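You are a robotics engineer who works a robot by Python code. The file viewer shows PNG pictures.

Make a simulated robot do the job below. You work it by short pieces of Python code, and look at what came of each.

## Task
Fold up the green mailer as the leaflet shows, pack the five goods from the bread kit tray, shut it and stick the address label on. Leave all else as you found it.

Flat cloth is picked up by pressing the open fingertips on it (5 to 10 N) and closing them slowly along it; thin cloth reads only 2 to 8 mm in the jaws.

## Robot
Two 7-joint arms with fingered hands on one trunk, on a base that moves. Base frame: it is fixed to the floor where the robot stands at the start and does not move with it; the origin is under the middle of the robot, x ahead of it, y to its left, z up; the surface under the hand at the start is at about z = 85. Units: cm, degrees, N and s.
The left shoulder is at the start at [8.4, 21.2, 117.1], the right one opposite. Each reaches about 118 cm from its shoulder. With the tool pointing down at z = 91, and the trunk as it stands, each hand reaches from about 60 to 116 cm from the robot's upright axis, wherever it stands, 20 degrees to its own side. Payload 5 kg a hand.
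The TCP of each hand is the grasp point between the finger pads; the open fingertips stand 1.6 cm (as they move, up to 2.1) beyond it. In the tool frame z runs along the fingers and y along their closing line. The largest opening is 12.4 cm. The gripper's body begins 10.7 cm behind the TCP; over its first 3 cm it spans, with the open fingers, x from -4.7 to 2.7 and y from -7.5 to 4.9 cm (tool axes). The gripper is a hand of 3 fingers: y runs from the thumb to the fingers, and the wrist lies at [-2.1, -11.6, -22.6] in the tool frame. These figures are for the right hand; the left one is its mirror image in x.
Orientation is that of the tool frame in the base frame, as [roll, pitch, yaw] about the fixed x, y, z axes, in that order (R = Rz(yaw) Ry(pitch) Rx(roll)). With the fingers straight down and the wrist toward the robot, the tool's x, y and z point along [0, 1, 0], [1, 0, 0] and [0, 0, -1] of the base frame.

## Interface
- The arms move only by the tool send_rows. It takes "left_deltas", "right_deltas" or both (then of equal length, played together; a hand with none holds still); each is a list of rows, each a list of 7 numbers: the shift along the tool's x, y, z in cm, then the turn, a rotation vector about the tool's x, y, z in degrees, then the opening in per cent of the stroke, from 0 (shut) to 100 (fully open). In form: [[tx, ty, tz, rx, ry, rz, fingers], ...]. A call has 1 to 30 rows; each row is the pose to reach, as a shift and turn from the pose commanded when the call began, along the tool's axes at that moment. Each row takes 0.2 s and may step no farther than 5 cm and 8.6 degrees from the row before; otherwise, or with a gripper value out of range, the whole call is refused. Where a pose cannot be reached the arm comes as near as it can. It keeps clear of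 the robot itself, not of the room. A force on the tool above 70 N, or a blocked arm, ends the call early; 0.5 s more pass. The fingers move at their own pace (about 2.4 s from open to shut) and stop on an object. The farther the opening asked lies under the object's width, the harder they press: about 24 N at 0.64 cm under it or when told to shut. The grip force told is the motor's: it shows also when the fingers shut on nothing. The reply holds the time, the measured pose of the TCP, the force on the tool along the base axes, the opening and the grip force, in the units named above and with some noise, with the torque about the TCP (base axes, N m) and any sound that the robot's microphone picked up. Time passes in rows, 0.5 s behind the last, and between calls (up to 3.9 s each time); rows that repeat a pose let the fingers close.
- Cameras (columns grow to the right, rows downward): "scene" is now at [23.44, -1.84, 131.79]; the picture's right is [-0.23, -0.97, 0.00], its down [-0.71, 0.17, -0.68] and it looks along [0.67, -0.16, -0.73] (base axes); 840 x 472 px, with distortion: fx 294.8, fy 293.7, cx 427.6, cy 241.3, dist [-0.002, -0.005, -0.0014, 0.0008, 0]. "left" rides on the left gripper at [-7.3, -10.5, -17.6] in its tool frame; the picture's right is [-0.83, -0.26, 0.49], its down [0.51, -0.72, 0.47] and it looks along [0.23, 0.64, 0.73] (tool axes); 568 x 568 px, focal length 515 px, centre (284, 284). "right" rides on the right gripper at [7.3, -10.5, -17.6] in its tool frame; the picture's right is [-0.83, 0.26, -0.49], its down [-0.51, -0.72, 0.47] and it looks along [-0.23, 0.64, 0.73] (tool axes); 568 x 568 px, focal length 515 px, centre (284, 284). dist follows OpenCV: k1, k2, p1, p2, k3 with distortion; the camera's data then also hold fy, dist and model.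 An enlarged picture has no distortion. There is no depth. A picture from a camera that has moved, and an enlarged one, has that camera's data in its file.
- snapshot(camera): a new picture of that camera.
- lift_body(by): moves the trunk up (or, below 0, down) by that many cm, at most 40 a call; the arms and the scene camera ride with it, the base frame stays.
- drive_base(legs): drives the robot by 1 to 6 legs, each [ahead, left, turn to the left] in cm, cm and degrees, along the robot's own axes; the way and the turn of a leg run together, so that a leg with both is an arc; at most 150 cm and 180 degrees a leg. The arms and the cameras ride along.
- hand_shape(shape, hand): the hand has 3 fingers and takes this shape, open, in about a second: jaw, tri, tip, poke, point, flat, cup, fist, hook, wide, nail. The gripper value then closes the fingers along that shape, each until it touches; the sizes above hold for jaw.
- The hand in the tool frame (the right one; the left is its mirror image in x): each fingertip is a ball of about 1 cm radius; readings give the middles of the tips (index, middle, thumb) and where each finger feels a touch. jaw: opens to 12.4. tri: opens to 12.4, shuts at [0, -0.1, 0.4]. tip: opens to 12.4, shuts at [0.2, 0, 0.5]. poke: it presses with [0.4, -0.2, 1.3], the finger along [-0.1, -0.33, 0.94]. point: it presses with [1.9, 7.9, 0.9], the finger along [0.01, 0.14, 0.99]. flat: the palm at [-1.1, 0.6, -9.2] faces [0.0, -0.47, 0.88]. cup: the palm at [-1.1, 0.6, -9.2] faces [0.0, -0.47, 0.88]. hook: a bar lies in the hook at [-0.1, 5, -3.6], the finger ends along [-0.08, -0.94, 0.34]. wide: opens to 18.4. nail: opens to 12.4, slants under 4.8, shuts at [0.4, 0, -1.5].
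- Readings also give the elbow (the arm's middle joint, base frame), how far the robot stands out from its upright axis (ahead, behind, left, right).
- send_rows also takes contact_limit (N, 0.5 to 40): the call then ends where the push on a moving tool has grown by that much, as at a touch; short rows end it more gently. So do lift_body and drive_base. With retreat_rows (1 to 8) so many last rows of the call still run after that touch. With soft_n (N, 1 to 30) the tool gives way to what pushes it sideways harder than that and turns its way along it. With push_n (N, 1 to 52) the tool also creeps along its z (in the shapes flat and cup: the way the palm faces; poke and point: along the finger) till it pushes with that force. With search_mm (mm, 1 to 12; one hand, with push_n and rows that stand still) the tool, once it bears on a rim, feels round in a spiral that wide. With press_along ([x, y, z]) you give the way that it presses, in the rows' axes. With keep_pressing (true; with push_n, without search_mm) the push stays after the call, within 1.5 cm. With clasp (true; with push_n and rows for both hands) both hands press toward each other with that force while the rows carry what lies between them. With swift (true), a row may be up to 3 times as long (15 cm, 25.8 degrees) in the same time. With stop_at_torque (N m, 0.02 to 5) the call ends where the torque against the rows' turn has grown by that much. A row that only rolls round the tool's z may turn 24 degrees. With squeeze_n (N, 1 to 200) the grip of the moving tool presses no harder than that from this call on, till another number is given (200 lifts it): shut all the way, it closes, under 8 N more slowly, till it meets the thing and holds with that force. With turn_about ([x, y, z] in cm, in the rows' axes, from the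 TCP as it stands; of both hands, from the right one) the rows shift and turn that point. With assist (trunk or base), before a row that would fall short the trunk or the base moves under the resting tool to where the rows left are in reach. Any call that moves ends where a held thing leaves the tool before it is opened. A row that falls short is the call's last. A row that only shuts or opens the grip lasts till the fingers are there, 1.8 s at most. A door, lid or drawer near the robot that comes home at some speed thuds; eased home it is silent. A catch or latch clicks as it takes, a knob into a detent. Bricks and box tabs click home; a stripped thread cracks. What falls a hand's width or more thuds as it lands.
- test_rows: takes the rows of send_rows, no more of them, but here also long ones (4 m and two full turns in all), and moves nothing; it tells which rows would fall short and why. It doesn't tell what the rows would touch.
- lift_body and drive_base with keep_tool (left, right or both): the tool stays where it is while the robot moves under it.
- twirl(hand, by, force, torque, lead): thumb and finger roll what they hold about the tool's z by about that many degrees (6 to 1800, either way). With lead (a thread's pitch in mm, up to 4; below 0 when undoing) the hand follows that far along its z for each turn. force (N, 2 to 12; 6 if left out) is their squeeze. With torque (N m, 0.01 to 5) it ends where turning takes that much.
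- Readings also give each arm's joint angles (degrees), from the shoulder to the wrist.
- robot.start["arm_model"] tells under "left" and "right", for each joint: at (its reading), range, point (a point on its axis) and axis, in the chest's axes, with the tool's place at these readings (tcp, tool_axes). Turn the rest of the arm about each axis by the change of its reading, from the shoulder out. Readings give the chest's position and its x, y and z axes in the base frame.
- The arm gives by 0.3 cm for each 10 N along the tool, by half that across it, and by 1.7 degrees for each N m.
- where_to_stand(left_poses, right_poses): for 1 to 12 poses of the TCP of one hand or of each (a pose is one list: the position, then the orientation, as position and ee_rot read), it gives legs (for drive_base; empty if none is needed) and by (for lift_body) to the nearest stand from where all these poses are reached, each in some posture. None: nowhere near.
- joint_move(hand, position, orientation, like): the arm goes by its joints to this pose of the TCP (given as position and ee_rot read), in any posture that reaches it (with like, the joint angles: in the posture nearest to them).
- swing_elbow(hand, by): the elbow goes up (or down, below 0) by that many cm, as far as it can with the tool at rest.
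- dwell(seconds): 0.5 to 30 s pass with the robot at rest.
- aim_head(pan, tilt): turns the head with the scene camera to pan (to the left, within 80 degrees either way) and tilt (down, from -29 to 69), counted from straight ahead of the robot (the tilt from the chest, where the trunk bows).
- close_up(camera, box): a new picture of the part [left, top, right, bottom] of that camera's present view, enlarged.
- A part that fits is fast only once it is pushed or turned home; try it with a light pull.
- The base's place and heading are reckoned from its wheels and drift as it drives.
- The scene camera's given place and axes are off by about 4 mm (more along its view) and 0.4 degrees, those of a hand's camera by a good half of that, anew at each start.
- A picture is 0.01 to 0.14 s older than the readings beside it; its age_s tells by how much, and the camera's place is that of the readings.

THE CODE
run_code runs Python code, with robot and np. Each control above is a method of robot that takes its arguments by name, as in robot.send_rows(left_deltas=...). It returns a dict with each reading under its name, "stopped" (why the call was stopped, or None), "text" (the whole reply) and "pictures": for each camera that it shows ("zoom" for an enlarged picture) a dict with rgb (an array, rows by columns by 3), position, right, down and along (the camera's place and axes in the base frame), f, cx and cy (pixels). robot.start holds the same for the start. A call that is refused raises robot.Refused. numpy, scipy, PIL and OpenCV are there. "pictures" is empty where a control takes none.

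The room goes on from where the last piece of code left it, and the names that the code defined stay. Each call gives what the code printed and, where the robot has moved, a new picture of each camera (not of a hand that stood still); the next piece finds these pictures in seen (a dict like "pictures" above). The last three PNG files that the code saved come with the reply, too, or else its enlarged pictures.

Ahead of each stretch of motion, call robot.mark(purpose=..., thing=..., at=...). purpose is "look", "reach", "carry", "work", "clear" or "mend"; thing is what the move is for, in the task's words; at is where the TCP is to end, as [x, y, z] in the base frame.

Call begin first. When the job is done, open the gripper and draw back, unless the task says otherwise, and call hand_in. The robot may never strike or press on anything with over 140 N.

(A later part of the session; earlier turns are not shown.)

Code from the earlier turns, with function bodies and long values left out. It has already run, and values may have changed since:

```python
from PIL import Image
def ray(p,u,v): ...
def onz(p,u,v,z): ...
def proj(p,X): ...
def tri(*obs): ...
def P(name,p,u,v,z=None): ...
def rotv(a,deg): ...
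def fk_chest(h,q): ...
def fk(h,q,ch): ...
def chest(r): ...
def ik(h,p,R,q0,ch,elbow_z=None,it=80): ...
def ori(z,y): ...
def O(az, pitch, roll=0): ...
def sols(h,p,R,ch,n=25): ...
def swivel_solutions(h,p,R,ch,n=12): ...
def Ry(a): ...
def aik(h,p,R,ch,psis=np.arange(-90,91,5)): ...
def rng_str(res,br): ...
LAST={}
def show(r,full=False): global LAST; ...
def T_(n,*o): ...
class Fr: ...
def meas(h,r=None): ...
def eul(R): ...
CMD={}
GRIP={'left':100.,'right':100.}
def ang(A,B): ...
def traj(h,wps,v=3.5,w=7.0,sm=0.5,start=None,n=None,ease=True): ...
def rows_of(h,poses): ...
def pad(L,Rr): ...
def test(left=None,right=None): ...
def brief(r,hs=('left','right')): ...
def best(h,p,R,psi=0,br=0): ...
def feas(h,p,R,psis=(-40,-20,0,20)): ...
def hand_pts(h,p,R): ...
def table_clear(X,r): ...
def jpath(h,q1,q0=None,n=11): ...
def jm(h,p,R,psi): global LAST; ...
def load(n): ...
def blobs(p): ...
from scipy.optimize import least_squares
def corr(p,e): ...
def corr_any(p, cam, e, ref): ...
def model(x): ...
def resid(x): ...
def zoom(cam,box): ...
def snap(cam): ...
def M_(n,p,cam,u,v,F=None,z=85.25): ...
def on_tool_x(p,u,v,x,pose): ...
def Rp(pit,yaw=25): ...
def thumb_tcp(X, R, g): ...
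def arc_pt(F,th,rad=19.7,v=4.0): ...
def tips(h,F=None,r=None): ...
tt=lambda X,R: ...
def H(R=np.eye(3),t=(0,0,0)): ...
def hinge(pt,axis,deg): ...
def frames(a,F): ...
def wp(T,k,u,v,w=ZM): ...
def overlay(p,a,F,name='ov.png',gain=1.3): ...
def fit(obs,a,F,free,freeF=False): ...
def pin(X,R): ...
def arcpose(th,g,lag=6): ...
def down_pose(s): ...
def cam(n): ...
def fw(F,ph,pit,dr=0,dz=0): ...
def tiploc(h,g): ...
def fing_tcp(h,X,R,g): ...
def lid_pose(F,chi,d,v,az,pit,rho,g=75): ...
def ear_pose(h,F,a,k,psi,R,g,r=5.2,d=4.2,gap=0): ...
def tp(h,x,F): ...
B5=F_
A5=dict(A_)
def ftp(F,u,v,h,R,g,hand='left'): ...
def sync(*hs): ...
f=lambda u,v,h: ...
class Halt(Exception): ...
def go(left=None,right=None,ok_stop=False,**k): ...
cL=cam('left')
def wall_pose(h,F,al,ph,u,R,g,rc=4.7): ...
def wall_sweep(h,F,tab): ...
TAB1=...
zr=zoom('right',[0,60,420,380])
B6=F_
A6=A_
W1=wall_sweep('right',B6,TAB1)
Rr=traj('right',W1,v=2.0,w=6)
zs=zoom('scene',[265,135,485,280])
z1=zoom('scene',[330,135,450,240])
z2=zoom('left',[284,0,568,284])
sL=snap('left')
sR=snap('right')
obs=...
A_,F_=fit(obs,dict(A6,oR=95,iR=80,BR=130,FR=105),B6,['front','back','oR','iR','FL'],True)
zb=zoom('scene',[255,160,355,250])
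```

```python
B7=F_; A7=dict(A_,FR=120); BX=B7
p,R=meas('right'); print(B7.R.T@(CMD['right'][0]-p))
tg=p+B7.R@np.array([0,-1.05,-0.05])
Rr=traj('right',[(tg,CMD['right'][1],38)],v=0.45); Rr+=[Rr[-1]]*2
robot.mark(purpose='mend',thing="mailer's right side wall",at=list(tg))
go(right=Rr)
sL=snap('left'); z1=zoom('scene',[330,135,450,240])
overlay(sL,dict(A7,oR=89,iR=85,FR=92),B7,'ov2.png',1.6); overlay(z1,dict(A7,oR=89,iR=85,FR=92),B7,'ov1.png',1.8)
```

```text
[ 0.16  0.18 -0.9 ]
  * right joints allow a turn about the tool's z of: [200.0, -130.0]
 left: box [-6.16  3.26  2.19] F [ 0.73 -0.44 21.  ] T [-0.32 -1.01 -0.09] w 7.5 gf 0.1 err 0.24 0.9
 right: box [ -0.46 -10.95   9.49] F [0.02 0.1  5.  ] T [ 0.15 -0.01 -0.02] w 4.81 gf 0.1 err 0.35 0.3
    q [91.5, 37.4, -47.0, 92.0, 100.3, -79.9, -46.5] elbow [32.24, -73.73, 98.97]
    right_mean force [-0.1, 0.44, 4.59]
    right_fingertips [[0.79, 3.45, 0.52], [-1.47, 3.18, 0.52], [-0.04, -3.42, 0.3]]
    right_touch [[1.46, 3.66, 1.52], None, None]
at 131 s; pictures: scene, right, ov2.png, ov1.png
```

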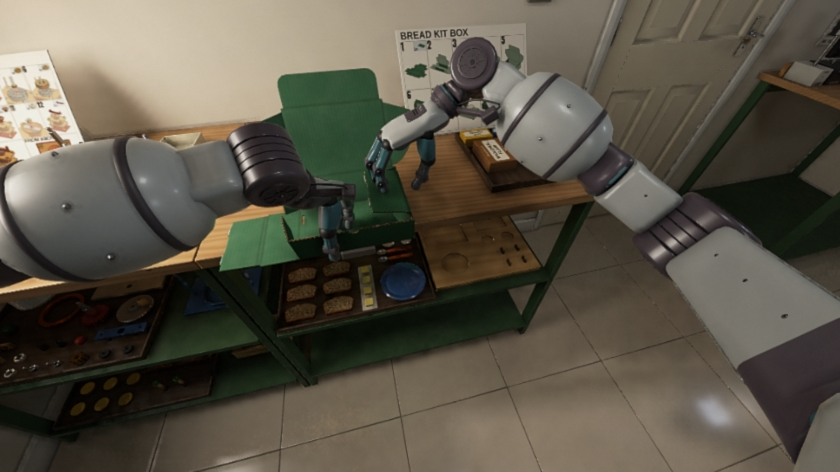

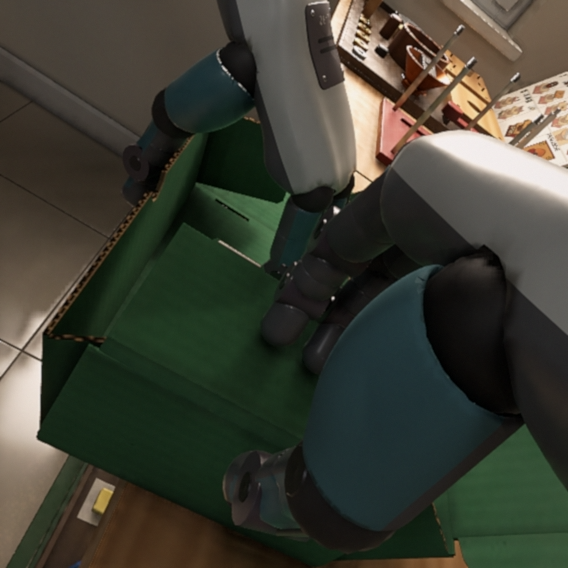

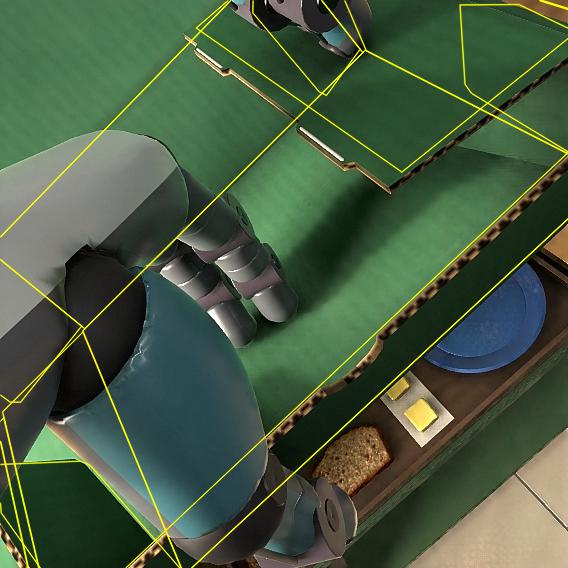

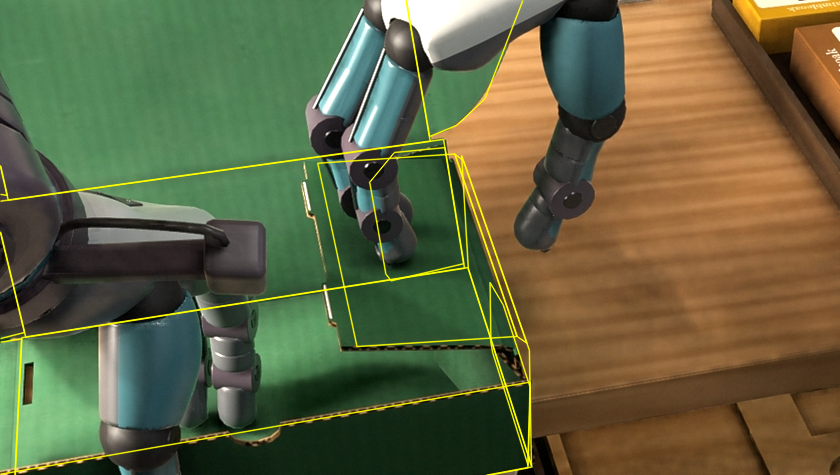

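```python
sync('left'); p,R=CMD['left']; X=p+R@tiploc('left',60)[:2].mean(0)
def earpin(F,back,psi,lean,r=4.9,d=3.7,az=None):
    T=frames({'back':back,'BL':psi},F); X=wp(T,'BL',8.1+d,11.95+r)
    az=-90-(90-psi)*0.6 if az is None else az
    R=F.r(rotv([0,1,0],-lean)@O(az,90)); return pin(X,R),R
pe,Re=earpin(B7,56,70,0); print(B7.inv(pe),B7.R.T@Re)
p85=fing_tcp('left',X,R,85)
Rm=B7.r(O(-45,92))
L=traj('left',[(p85,R,85),(p85+[0,0,2.5],R,85,1.6),(p85+[0,0,10.5],R,80),(B7.p(-1,11,15),Rm,62),(pe+[0,0,7.5],Re,45)],v=3.5,w=7.6)
for x in L: print(tp('left',x,B7))
if test(L):
    robot.mark(purpose='mend',thing="mailer's back wall",at=list(pe))
    go(L)
    sL=snap('left'); overlay(sL,dict(A7,oR=95,iR=78,FR=116,front=65),B7,'ov2.png',1.6)
    zs=zoom('scene',[255,135,455,265]); overlay(zs,dict(A7,oR=95,iR=78,FR=116,front=65),B7,'ov1.png',1.6)
```

```text
[ 6.35 13.63  6.22] [[ 0.98 -0.21 -0.  ]
 [-0.21 -0.98 -0.  ]
 [ 0.    0.   -1.  ]]
[[-1.9, 1.2, 0.6], [-1.3, 3.5, 0.6], [-10.9, 4.6, 1.8]]
[[-1.9, 1.2, 0.6], [-1.3, 3.5, 0.6], [-11.5, 4.8, 1.9]]
[[-1.9, 1.2, 0.6], [-1.3, 3.5, 0.6], [-12.4, 5.0, 2.0]]
[[-1.9, 1.2, 0.7], [-1.3, 3.5, 0.7], [-13.3, 5.3, 2.2]]
[[-1.9, 1.2, 1.8], [-1.3, 3.5, 1.8], [-13.7, 5.4, 3.3]]
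[[-2.0, 1.2, 3.9], [-1.3, 3.5, 3.8], [-13.7, 5.4, 5.4]]
[[-2.1, 1.3, 7.1], [-1.4, 3.6, 7.1], [-13.6, 5.3, 8.6]]
[[-2.1, 1.4, 10.1], [-1.4, 3.7, 10.1], [-13.2, 5.6, 11.6]]
[[-1.3, 2.4, 11.8], [-0.4, 4.6, 11.8], [-11.6, 7.4, 13.0]]
[[-0.3, 3.7, 12.7], [0.9, 5.8, 12.6], [-9.4, 9.8, 13.6]]
[[0.7, 5.2, 13.5], [2.2, 7.1, 13.5], [-7.0, 12.1, 14.2]]
[[1.6, 6.6, 14.2], [3.3, 8.3, 14.1], [-4.8, 14.0, 14.7]]
[[2.1, 7.1, 14.2], [4.0, 8.6, 14.2], [-3.1, 15.1, 14.7]]
[[2.5, 7.3, 14.1], [4.5, 8.5, 14.1], [-1.6, 15.6, 14.5]]
[[2.8, 7.6, 14.0], [5.0, 8.5, 13.9], [0.0, 16.1, 14.3]]
[[3.2, 8.0, 13.8], [5.5, 8.6, 13.8], [1.6, 16.6, 14.1]]
[[3.5, 8.5, 13.7], [5.9, 8.8, 13.6], [3.2, 16.9, 13.9]]
[[4.0, 9.0, 13.5], [6.3, 9.0, 13.5], [4.7, 17.1, 13.7]]
[[4.4, 9.6, 13.4], [6.8, 9.3, 13.4], [6.1, 17.3, 13.6]]
[[4.7, 10.0, 13.3], [7.1, 9.5, 13.3], [7.0, 17.4, 13.4]]
[[4.8, 10.1, 13.3], [7.1, 9.6, 13.3], [7.2, 17.4, 13.4]]
TEST 21 rows: every row is in reach
left fingertips at the last pose, as now bent (base frame): [[57.6, -8.7, 97.7], [60.0, -8.6, 97.6], [58.6, 0.9, 97.7]]
  * left joints allow a turn about the tool's z of: [100.0, -230.0]
 left: box [ 6.38 14.06 13.2 ] F [-0.04 -0.2  -0.3 ] T [ 0.01 -0.01  0.  ] w 5.59 gf 0.1 err 0.68 0.8
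    q [112.8, 38.7, -69.9, 73.9, 113.6, -87.0, -65.0] elbow [19.93, 21.96, 112.25]
    left_fingertips [[-0.8, 3.8, 0.51], [1.61, 3.82, 0.5], [0.01, -3.86, 0.41]]
 right: box [ -0.32 -11.05   9.28] F [1.01 0.52 3.4 ] T [0.13 0.06 0.02] w 4.96 gf 0.1 err 0.32 0.2
at 135 s; pictures: scene, left, ov2.png, ov1.png
```

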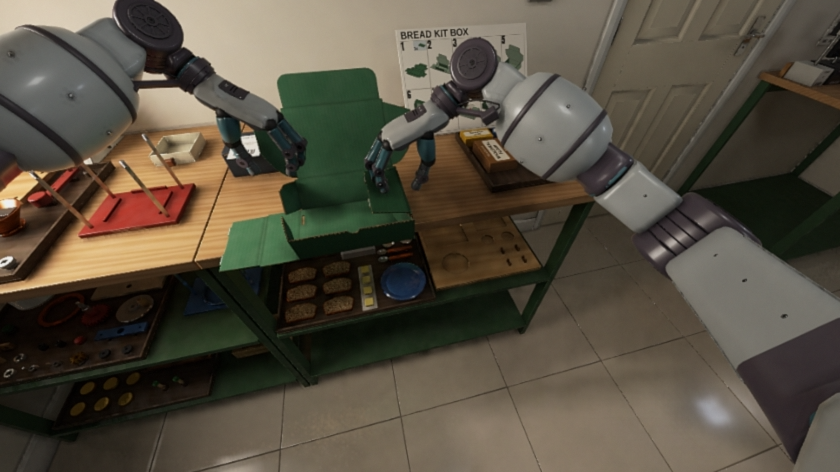

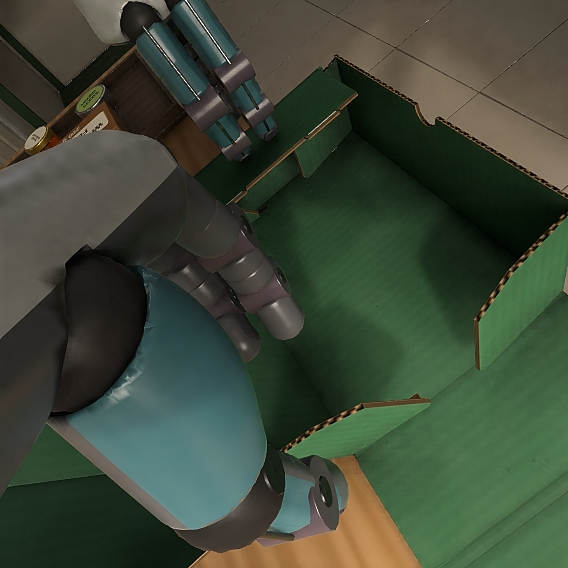

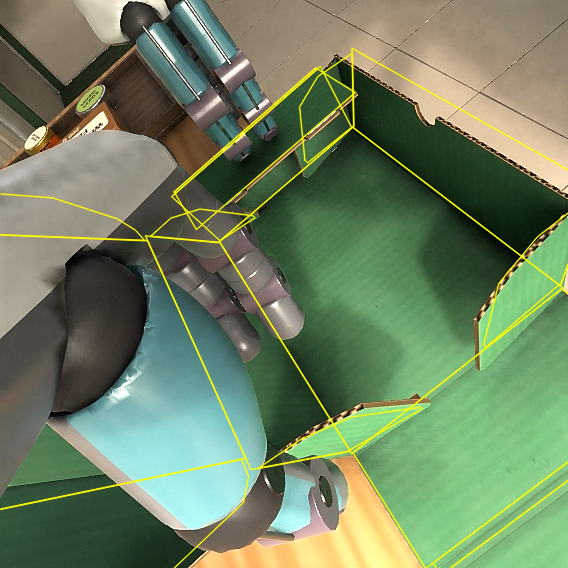

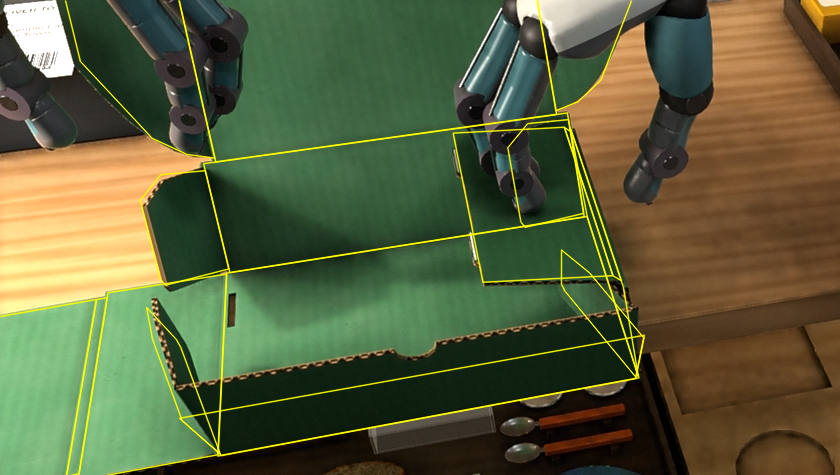

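```python
sync('left')
pe,Re=earpin(B7,57.5,70,0)
A=traj('left',[(pe+[0,0,2],Re,42),(pe,Re,25),(pe,Re,0)],v=2.5); A+=[A[-1]]
Bq=traj('left',[earpin(B7,b_,ps,ln)+(0,) for b_,ps,ln in ((65,72,7),(73,75,15),(81,78,23),(89,80,31))],v=0.7,w=4,start=A[-1]); Bq+=[Bq[-1]]*2
if test(A+Bq):
    robot.mark(purpose='mend',thing="mailer's back wall",at=list(Bq[-1][0]))
    go(A+Bq)
    sL=snap('left'); a=dict(A7,oR=92,iR=82,FR=110,BR=92,front=77,back=89,BL=80)
    zs=zoom('scene',[255,135,455,265]); overlay(zs,a,B7,'ov1.png',1.6)
    Image.fromarray(np.clip(sL['rgb']*1.8,0,255).astype(np.uint8)).save('a.png')
```

```text
TEST 24 rows: every row is in reach
left fingertips at the last pose, as now bent (base frame): [[55.4, -9.3, 88.2], [57.5, -9.3, 89.4], [55.3, -1.8, 89.1]]
  * left joints allow a turn about the tool's z of: [180.0, -210.0]
 left: box [ 3.11 12.69  4.51] F [0.12 0.08 3.1 ] T [-0.06  0.03  0.05] w 0.17 gf 24.5 err 0.24 0.5
    q [101.9, 54.1, -72.1, 106.1, 86.2, -51.1, -57.6] elbow [8.9, 29.45, 107.48]
    left_mean force [0.9, 0.63, 2.99]
    left_fingertips [[-0.81, 0.71, 0.38], [1.64, 0.8, 0.33], [-0.01, -0.95, 0.33]]
    left_touch [[-0.77, 0.13, 0.42], [1.59, 0.11, 0.51], [0.1, -0.24, 0.27]]
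 right: box [ -0.27 -11.17   9.54] F [-0.44 -4.5   8.4 ] T [0.26 0.09 0.04] w 4.81 gf 0.0 err 0.22 0.4
at 142 s; pictures: scene, left, ov1.png, a.png
```

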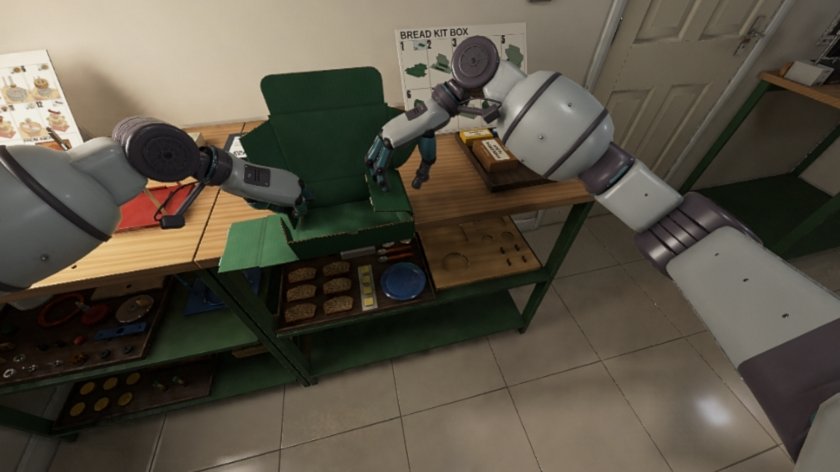

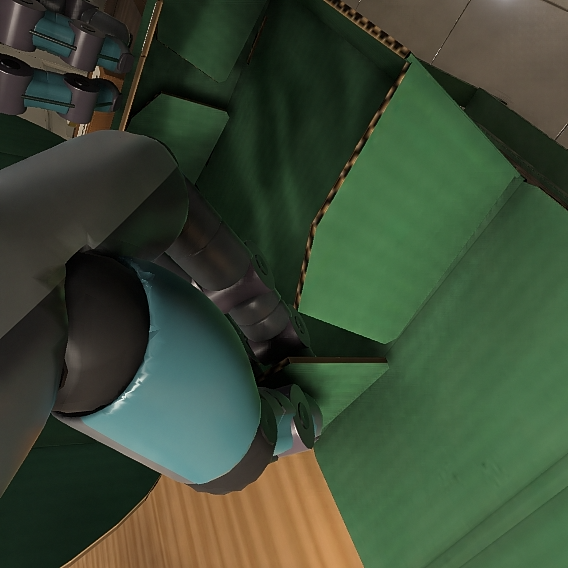

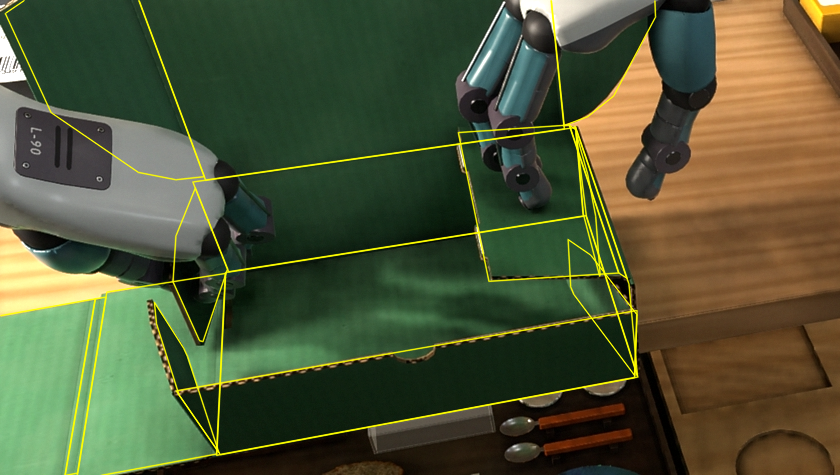

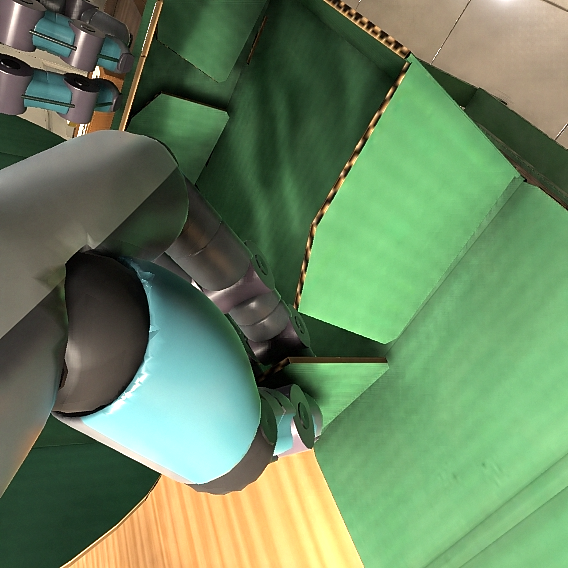

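```python
zl=zoom('left',[60,0,330,230]); sR=snap('right')
overlay(zl,dict(a,BR=110),B7,'ov1.png',2.2); overlay(sR,dict(a,BR=110),B7,'ov2.png',2.0)
Image.fromarray(np.clip(zl['rgb']*2.2,0,255).astype(np.uint8)).save('a.png')
```

```text
at 142 s; pictures: ov1.png, ov2.png, a.png
```

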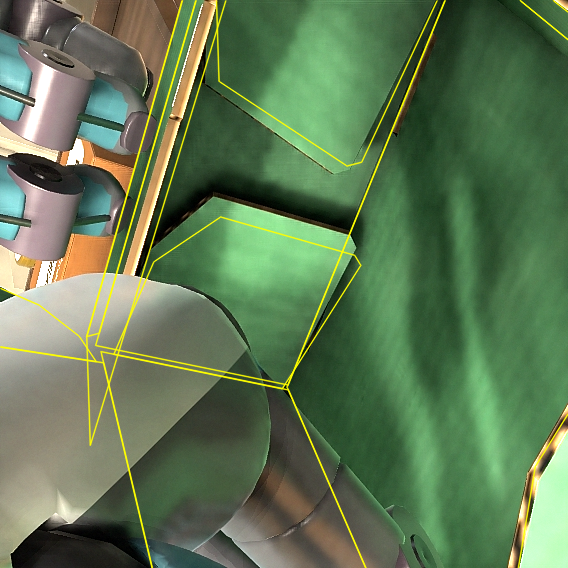

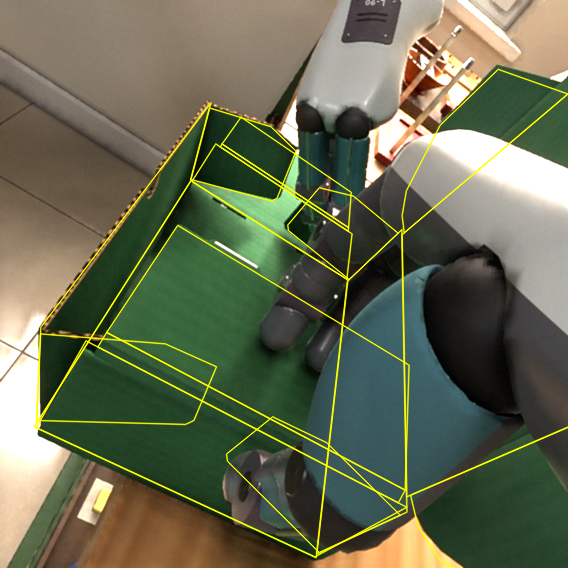

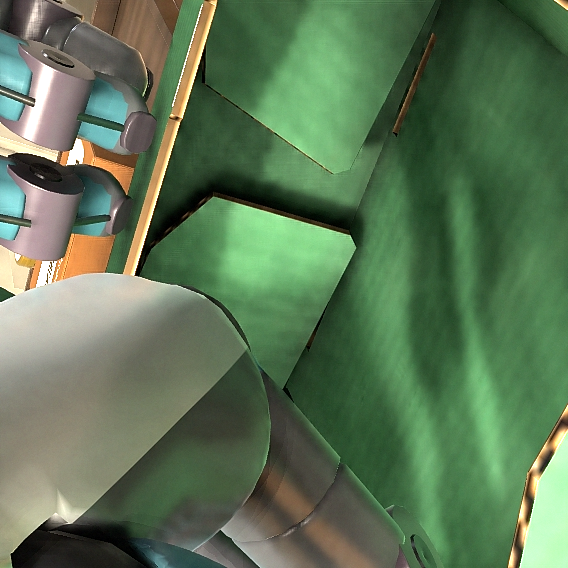

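```python
def roll_pose(h,F,ph,rc,pit,gap,u=-1.2,al=90,vth=13.3):
    s=-1 if h=='left' else 1; R=F.r(O(s*90,pit)); g=30
    for _ in range(6):
        p,R,g=wall_pose(h,F,al,ph,u,R,g,rc)
        vt=F.inv(p+R@tiploc(h,g)[2])[1]*(-s)
        g=float(np.clip(g+(vth+gap-vt)/0.1224,0,100))
    return wall_pose(h,F,al,ph,u,R,g,rc)
TAB2=[(100,4.0,81,0.9),(118,4.4,85,0.45),(135,4.6,88,0.2),(150,4.7,90,0.05),(165,4.6,90,0),(176,4.5,90,0)]
W2=[roll_pose('right',B7,*t) for t in TAB2]
for x in W2: print(round(x[2]),B7.inv(x[0]),tp('right',x,B7))
fin=(B7.p(B7.inv(W2[-1][0])[0],-11.85,B7.inv(W2[-1][0])[2]),W2[-1][1],0)
Rr=traj('right',W2+[fin],v=0.75,w=3,sm=0.4); Rr+=[Rr[-1]]*3
print(len(Rr))
robot.mark(purpose='work',thing="mailer's right inner wall",at=list(fin[0]))
go([CMD['left']+(0,)]*3,push_n=9,keep_pressing=True,press_along=[float(x) for x in CMD['left'][1].T@np.array([0,0,-1.])])
r=go(right=Rr,contact_limit=25)
zl=zoom('left',[60,0,330,230]); Image.fromarray(np.clip(zl['rgb']*2.2,0,255).astype(np.uint8)).save('a.png')
zs=zoom('scene',[255,135,455,265]); overlay(zs,dict(a,oR=90,iR=180,FR=90,BR=90,front=87),B7,'ov1.png',1.6)
```

```text
37 [ -0.38 -10.89   8.28] [[-1.2, -7.5, 8.4], [1.2, -7.5, 8.3], [-0.4, -14.2, 7.4]]
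36 [ -0.38 -10.48   6.95] [[-1.2, -7.2, 6.8], [1.2, -7.2, 6.8], [-0.4, -13.7, 6.4]]
31 [ -0.38 -10.5    5.66] [[-1.2, -7.5, 5.3], [1.2, -7.5, 5.3], [-0.4, -13.5, 5.3]]
24 [ -0.38 -10.76   4.64] [[-1.2, -8.2, 4.2], [1.2, -8.2, 4.2], [-0.4, -13.3, 4.3]]
16 [ -0.38 -11.25   3.92] [[-1.2, -9.2, 3.5], [1.2, -9.2, 3.4], [-0.4, -13.3, 3.6]]
9 [ -0.38 -11.67   3.6 ] [[-1.2, -10.1, 3.2], [1.2, -10.1, 3.1], [-0.4, -13.3, 3.3]]
15
  * left joints allow a turn about the tool's z of: [180.0, -210.0]
 left: box [ 3.02 12.9   4.39] F [-0.04  1.43  7.1 ] T [-0.01  0.01  0.04] w 0.16 gf 24.2 err 0.0 0.0
    q [101.7, 54.1, -72.1, 106.1, 86.0, -50.9, -57.6] elbow [8.69, 29.59, 107.63]
    left_mean force [-0.27, 0.74, 5.75]
    left_still pressing with 9
    left_fingertips [[-0.81, 0.71, 0.38], [1.53, 0.77, 0.41], [-0.01, -0.95, 0.33]]
    left_touch [[-0.77, 0.07, 0.41], [1.4, 0.15, 0.39], [0.02, -0.17, 0.19]]
 right: box [ -0.31 -11.17   9.53] F [ 0.24 -5.23  8.1 ] T [0.25 0.11 0.06] w 4.9 gf 0.0 err 0.19 0.4
STOPPED: stopped in row 5 (right hand): the force on the tool changed by as much as was asked; the commanded pose now lies on the row's line, as far along as the tool got
  * right joints allow a turn about the tool's z of: [200.0, -130.0]
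  * stopped in row 5 (right hand): the force on the tool changed by as much as was asked; the commanded pose now lies on the row's line, as far along as the tool got
 left: box [ 2.99 12.8   4.24] F [-1.6   0.71  7.3 ] T [-0.03  0.01  0.02] w 0.23 gf 24.7 err 0.18 0.0
 right: box [ -0.33 -10.55   9.45] F [ 0.48 -2.33  5.3 ] T [ 0.2   0.01 -0.01] w 4.27 gf 0.0 err 0.0 0.0
    q [91.8, 36.6, -47.1, 91.7, 99.3, -80.3, -45.9] elbow [32.49, -73.36, 99.19]
    right_fingertips [[0.94, 3.34, 0.51], [-1.63, 3.13, 0.54], [0.03, -3.22, 0.4]]
    right_touch [[1.4, 3.54, 1.64], [-0.99, 2.85, 1.69], None]
at 145 s; pictures: scene, right, a.png, ov1.png
```

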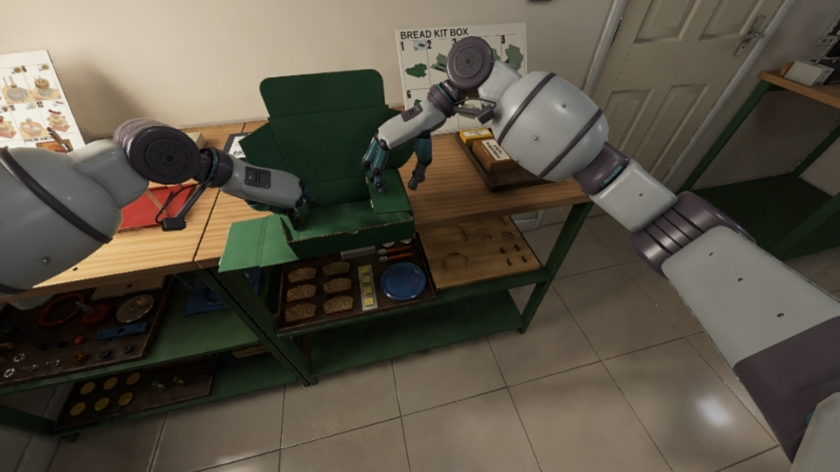

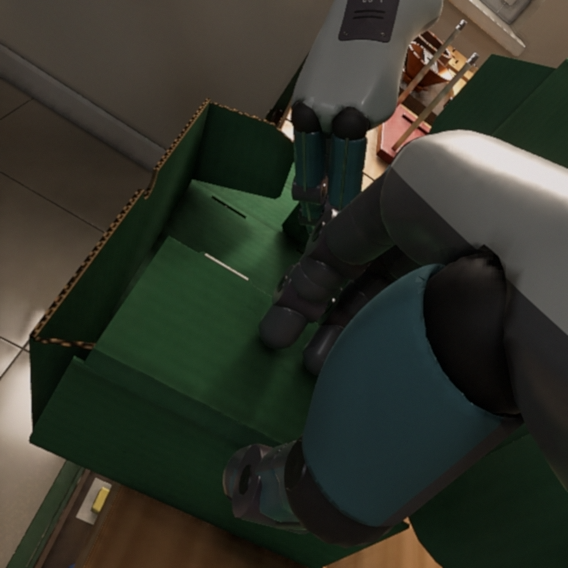

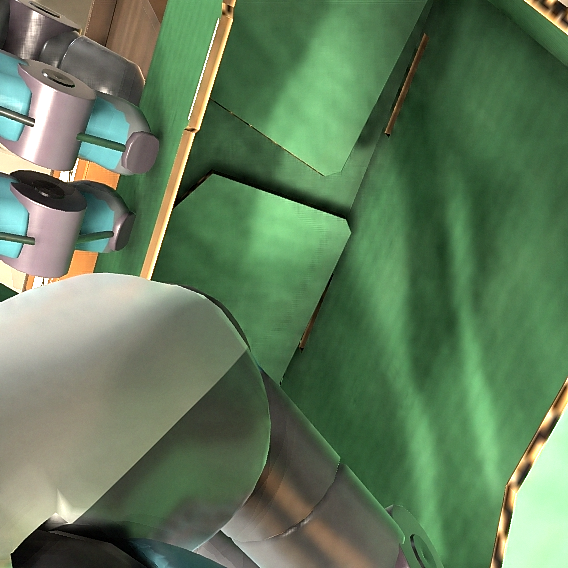

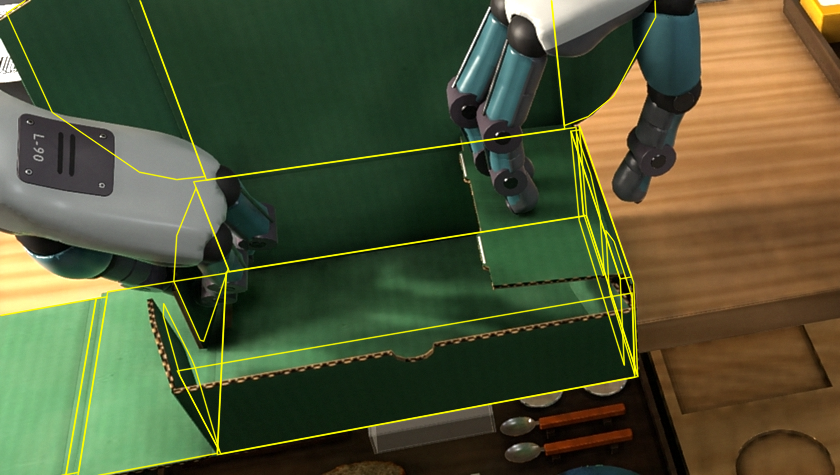

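```python
def save(p,n,g=1.8): Image.fromarray(np.clip(p['rgb']*g,0,255).astype(np.uint8)).save(n)
y1=zoom('right',[10,290,150,430]); y2=zoom('scene',[360,185,430,235]); y3=zoom('scene',[355,150,425,200])
save(y1,'a.png',2.4); save(y2,'b.png',2.2); save(y3,'c.png',2.4)
print(tips('right'))
```

```text
[[ -1.26  -7.17   9.51]
 [  1.31  -7.38   9.45]
 [ -0.36 -13.66   8.51]]
at 145 s; pictures: a.png, b.png, c.png
```

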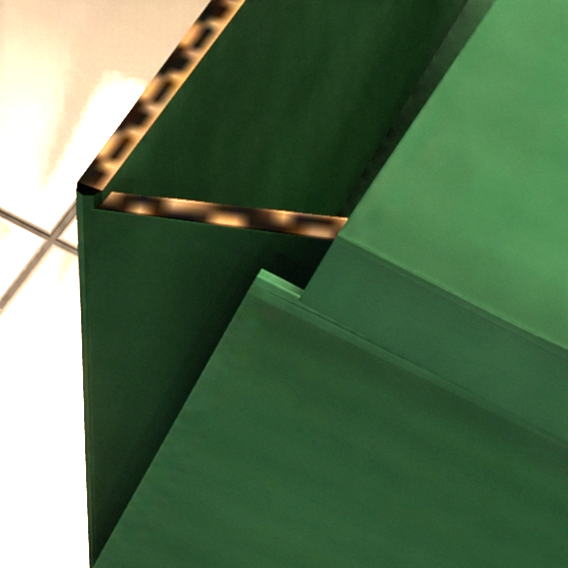

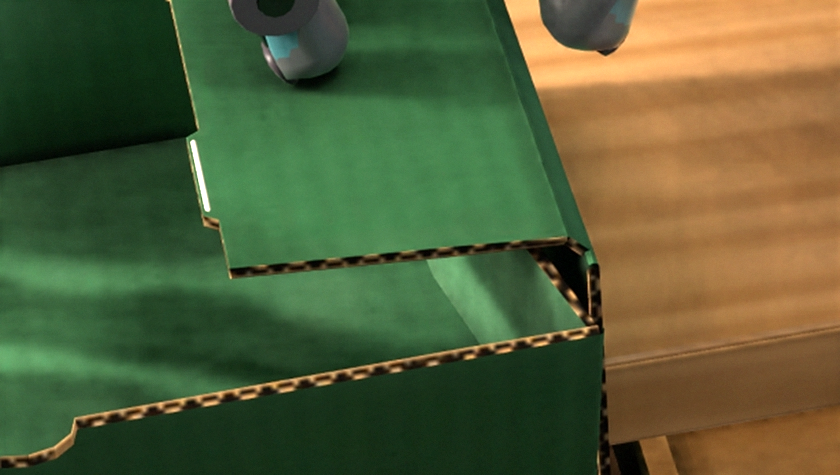

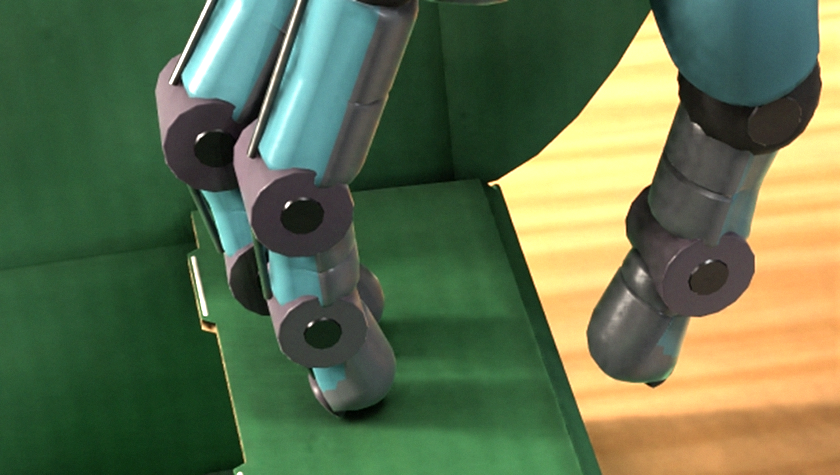

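```python
def Rlean(az,pit,lean): return rotv([0,0,1],az)@rotv([1,0,0],-lean)@O(0,pit)
def two_pt(F,Pm,Pt,lean,h='right'):
    def mk(x):
        R=F.r(Rlean(x[0],x[1],lean)); tl=tiploc(h,x[2]); return F.p(Pm)-R@tl[1],R,x[2],tl
    def res(x):
        p,R,g,tl=mk(x); return F.inv(p+R@tl[2])-np.array(Pt)
    s=least_squares(res,[15,80,55]); p,R,g,_=mk(s.x); return (p,R,float(g)),s.x
def mid_at(F,Pm,az,pit,g,lean=0):
    R=F.r(Rlean(az,pit,lean)); return (F.p(Pm)-R@tiploc('right',g)[1],R,g)
print(Rlean(0,90,15)[:,2])
sync('right'); GRIP['right']=35
Wp=[mid_at(B7,(1.1,-7.4,9.4),72,88,46),mid_at(B7,(0.6,-7.4,9.4),48,90,64),mid_at(B7,(0,-7.4,9.4),26,87,80)]
for Pt in ((-11.6,-10,6.0),(-10.4,-9.9,5.8),(-9.4,-9.8,5.8)):
    w_,x=two_pt(B7,(-0.3,-7.4,9.4),Pt,0); print(x); Wp.append(w_)
Rr=traj('right',Wp,v=1.5,w=7); Rr+=[Rr[-1]]*2
for x in Rr: print(tp('right',x,B7))
if test(right=Rr):
    robot.mark(purpose='mend',thing="mailer's front wall",at=list(Rr[-1][0]))
    go([CMD['left']+(0,)]*4,push_n=17,keep_pressing=True,press_along=[float(x) for x in CMD['left'][1].T@np.array([0,0,-1.])],quiet=True)
    go(right=Rr,squeeze_n=8)
    print(tips('right'))
    zl=zoom('left',[60,0,330,230]); save(zl,'a.png',2.2)
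    zs=zoom('scene',[255,135,455,265]); overlay(zs,dict(a,oR=91,iR=88,FR=92,BR=92,front=88),B7,'ov1.png',1.6)
```

```text
[ 0.   -0.26 -0.97]
[20.74 72.7  80.31]
[22.58 69.82 71.46]
[24.38 67.82 63.74]
[[-1.2, -7.3, 9.4], [1.2, -7.3, 9.4], [-0.4, -13.7, 8.5]]
[[-1.2, -7.1, 9.4], [1.2, -7.3, 9.4], [-0.9, -13.9, 8.7]]
[[-1.2, -6.8, 9.4], [1.1, -7.3, 9.4], [-1.9, -14.1, 9.0]]
[[-1.2, -6.6, 9.4], [1.1, -7.3, 9.4], [-2.8, -14.3, 9.2]]
[[-1.2, -6.3, 9.4], [0.9, -7.3, 9.4], [-4.0, -14.3, 9.4]]
[[-1.2, -6.0, 9.4], [0.8, -7.3, 9.4], [-5.3, -14.1, 9.4]]
[[-1.2, -5.8, 9.4], [0.7, -7.3, 9.4], [-6.6, -13.9, 9.5]]
[[-1.1, -5.6, 9.4], [0.5, -7.3, 9.4], [-8.0, -13.4, 9.5]]
[[-1.1, -5.4, 9.4], [0.3, -7.3, 9.4], [-9.4, -12.6, 9.3]]
[[-1.1, -5.3, 9.4], [0.1, -7.3, 9.4], [-10.6, -11.8, 9.0]]
[[-1.0, -5.2, 9.4], [-0.0, -7.4, 9.4], [-11.4, -11.0, 8.3]]
[[-1.1, -5.2, 9.4], [-0.1, -7.4, 9.4], [-11.6, -10.4, 7.0]]
[[-1.2, -5.2, 9.4], [-0.3, -7.4, 9.4], [-11.2, -10.0, 6.1]]
[[-1.2, -5.2, 9.4], [-0.3, -7.4, 9.4], [-10.1, -9.9, 5.8]]
[[-1.3, -5.2, 9.4], [-0.3, -7.4, 9.4], [-9.5, -9.8, 5.8]]
[[-1.3, -5.2, 9.4], [-0.3, -7.4, 9.4], [-9.4, -9.8, 5.8]]
[[-1.3, -5.2, 9.4], [-0.3, -7.4, 9.4], [-9.4, -9.8, 5.8]]
[[-1.3, -5.2, 9.4], [-0.3, -7.4, 9.4], [-9.4, -9.8, 5.8]]
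TEST 18 rows: every row is in reach
right fingertips at the last pose, as now bent (base frame): [[53.3, -25.0, 93.6], [54.6, -27.2, 93.5], [48.8, -29.3, 91.2]]
  * right joints allow a turn about the tool's z of: [60.0, -230.0]
 left: box [ 2.98 12.9   4.18] F [-2.83  0.12 16.1 ] T [ 0.03 -0.03 -0.04] w 0.22 gf 23.5 err 0.05 0.2
 right: box [-5.04 -7.82  7.89] F [-0.59  0.11  1.8 ] T [ 0.03 -0.05 -0.02] w 7.03 gf 0.9 err 0.29 0.5
    q [80.5, 46.1, -53.5, 128.5, 29.1, -66.5, 45.9] elbow [25.74, -80.72, 95.65]
    right_mean force [-1.62, -0.79, 0.83]
    right_fingertips [[0.88, 4.43, 0.47], [-1.49, 4.84, 0.52], [-0.07, -4.58, 0.28]]
    right_touch [[1.31, 4.6, 1.51], None, [-0.45, -3.81, 0.66]]
[[-1.5  -5.25  9.11]
 [-0.16 -7.24  9.24]
 [-8.77 -9.6   5.91]]
at 150 s; pictures: scene, right, a.png, ov1.png
```

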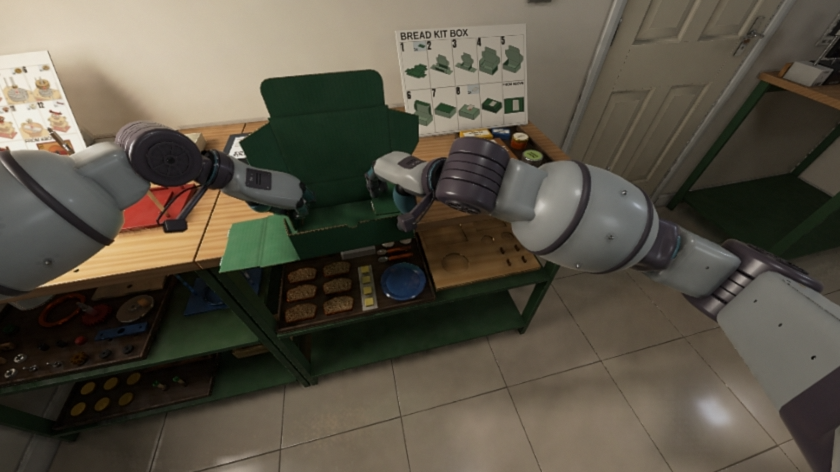

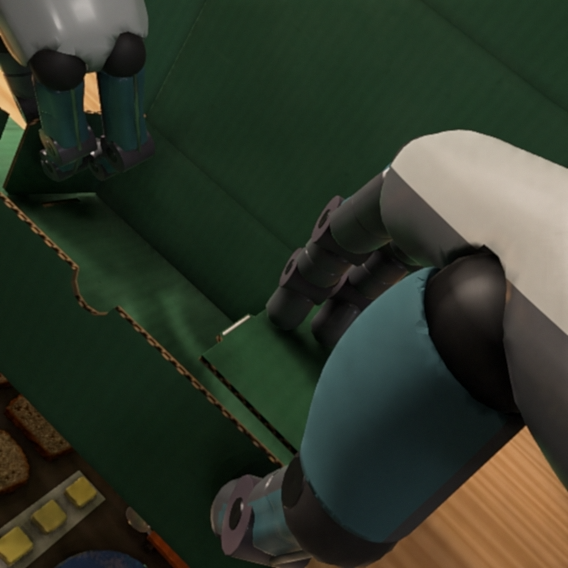

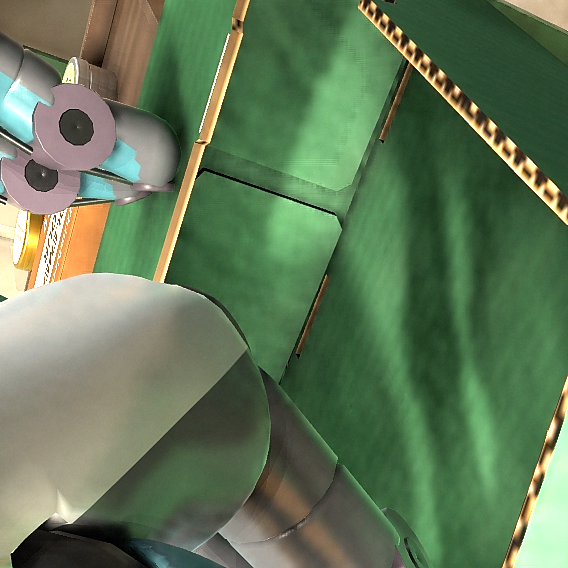

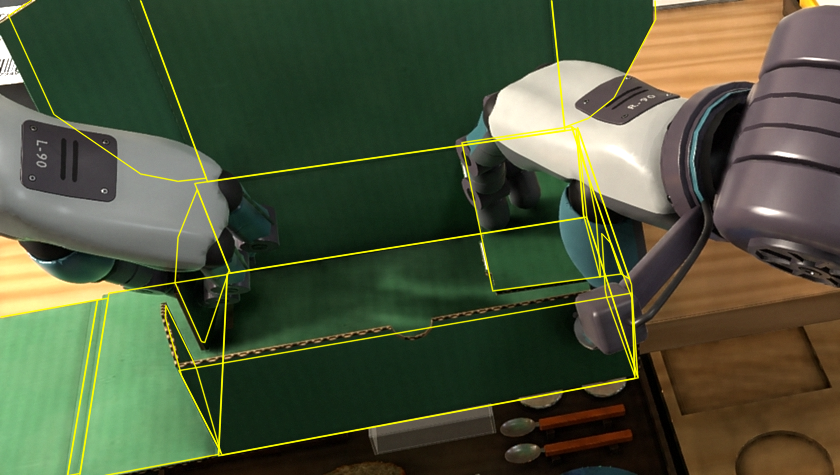

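```python
def roll_pt(ph,rc,u,off,al=90,k='R'):
    s=1 if k=='L' else -1
    T=frames({'o'+k:al,'i'+k:ph},B7); X=wp(T,'i'+k,u,s*(20.2+rc)); n=T['i'+k][:3,2]
    return B7.inv(X-n*off)
Wr=[]
for ph,rc,off,lean,Pt in ((102,4.2,1.3,0,(-9.3,-9.8,5.7)),(116,4.3,1.28,3,(-9.3,-9.8,5.5)),(130,4.4,1.22,8,(-9.3,-9.9,5.2)),(145,4.5,1.15,12,(-9.3,-10,4.9)),(160,4.5,1.1,15,(-9.3,-10.2,4.7)),(172,4.5,1.08,15,(-9.3,-10.4,4.6)),(180,4.5,0.95,15,(-9.3,-10.5,4.5)),(180,4.7,0.65,15,(-9.3,-10.6,4.3))):
    Pm=roll_pt(ph,rc,-0.4,off); w_,x=two_pt(B7,Pm,Pt,lean); Wr.append(w_); print(ph,Pm,x,tp('right',w_,B7)[0])
sync('right')
Rr=traj('right',Wr,v=0.7,w=3,sm=0.4); Rr+=[Rr[-1]]*2; print(len(Rr))
if test(right=Rr):
    robot.mark(purpose='work',thing="mailer's right inner wall",at=list(Rr[-1][0]))
    r=go(right=Rr,contact_limit=22); print(tips('right'))
    zl=zoom('left',[60,0,330,230]); save(zl,'a.png',2.2)
    zs=zoom('scene',[255,135,455,265]); overlay(zs,dict(a,oR=90,iR=180,FR=90,BR=90,front=90),B7,'ov1.png',1.6)
```

```text
102 [-0.4  -7.27  8.34] [25.66 72.84 59.98] [-1.4, -5.1, 8.4]
116 [-0.4  -7.17  7.14] [25.66 79.29 58.33] [-1.4, -5.0, 7.0]
130 [-0.4  -7.41  5.91] [24.9  85.81 57.06] [-1.4, -5.3, 5.6]
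145 [-0.4  -8.01  4.7 ] [23.03 92.36 55.84] [-1.3, -5.9, 4.2]
160 [-0.4  -8.94  3.79] [20.08 97.71 55.11] [-1.2, -6.8, 3.2]
172 [-0.4  -9.81  3.27] [ 16.66 100.59  54.98] [-1.1, -7.6, 2.7]
180 [ -0.4  -10.55   3.03] [ 12.79 101.53  55.  ] [-0.9, -8.3, 2.4]
180 [ -0.4  -10.85   2.83] [ 11.5  101.53  55.02] [-0.9, -8.6, 2.2]
20
TEST 20 rows: every row is in reach
right fingertips at the last pose, as now bent (base frame): [[55.3, -27.5, 87.1], [56.6, -29.6, 87.6], [47.3, -31.2, 89.2]]
  * right joints allow a turn about the tool's z of: [130.0, -220.0]
 left: box [ 2.93 12.75  4.14] F [-1.44 -3.9  17.9 ] T [-0.04 -0.06 -0.15] w 0.22 gf 23.7 err 0.2 0.4
 right: box [-4.95 -9.46  3.86] F [ 1.81 11.26  4.  ] T [ 0.12 -0.25  0.49] w 6.93 gf 0.1 err 0.43 1.2
    q [95.1, 32.1, -63.4, 112.8, 42.4, -104.6, 46.6] elbow [34.19, -69.37, 99.96]
    right_mean force [-0.98, 10.69, 4.72]
    right_fingertips [[0.88, 4.43, 0.47], [-1.52, 4.35, 0.36], [-0.07, -4.44, 0.43]]
    right_touch [None, [-2.14, 4.24, 1.65], None]
[[ -0.9   -8.04   2.36]
 [ -0.46 -10.29   3.1 ]
 [ -9.29 -10.38   4.3 ]]
at 155 s; pictures: scene, right, a.png, ov1.png
```

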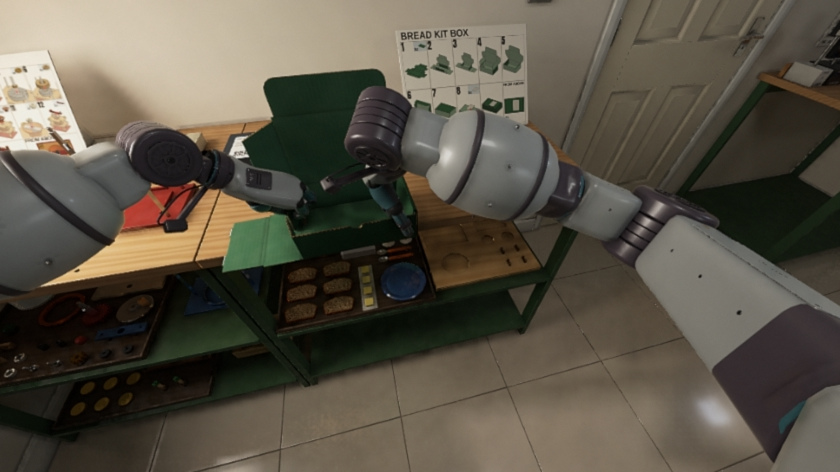

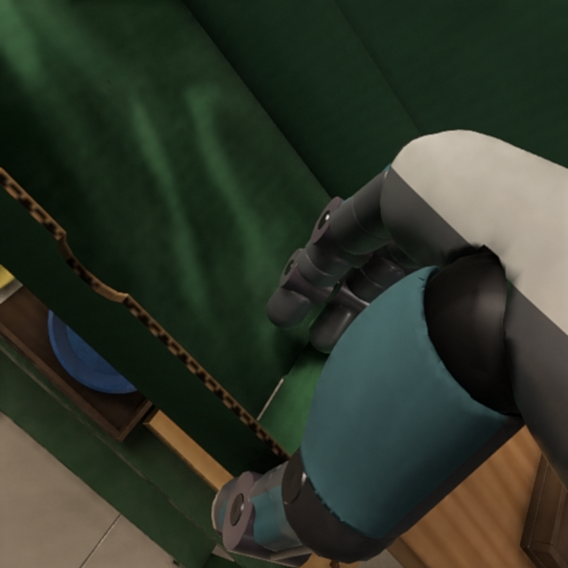

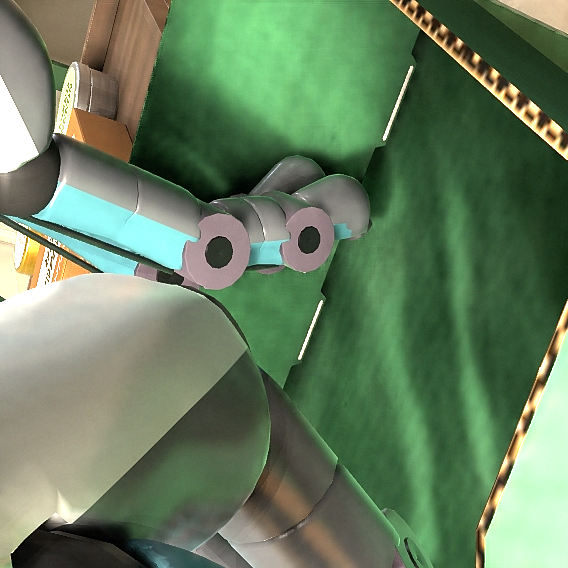

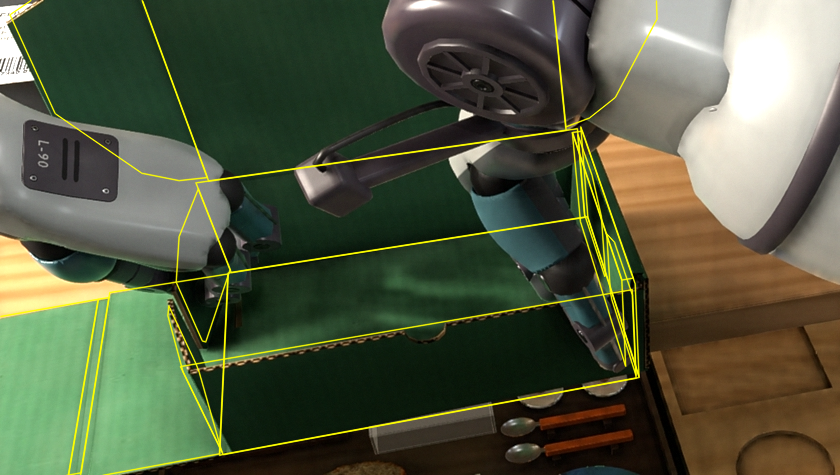

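```python
print(LAST['text'][-400:])
y1=zoom('left',[215,10,285,80]); y2=zoom('left',[170,125,240,195]); y3=zoom('scene',[375,170,435,245])
save(y1,'a.png',2.4); save(y2,'b.png',2.4); save(y3,'c.png',2.2)
```

```text
4.6, 46.6]
right_elbow: [34.19, -69.37, 99.96]
right joints allow a turn about the tool's z of: [130.0, -220.0]
trunk travel left (down, up): [-36.5, 19.9]
robot x, y, heading: [-18.81, -33.86, 9.4]
stands out: [80.8, 28.2, 66.9, 52.6]
chest position: [-12.63, -32.58, 118.19]
chest axes: [[0.8398, 0.1389, -0.5248], [-0.1635, 0.9865, -0.0006], [0.5177, 0.0864, 0.8512]]
head pan, tilt: [-13.2, 46.8]
at 155 s; pictures: a.png, b.png, c.png
```

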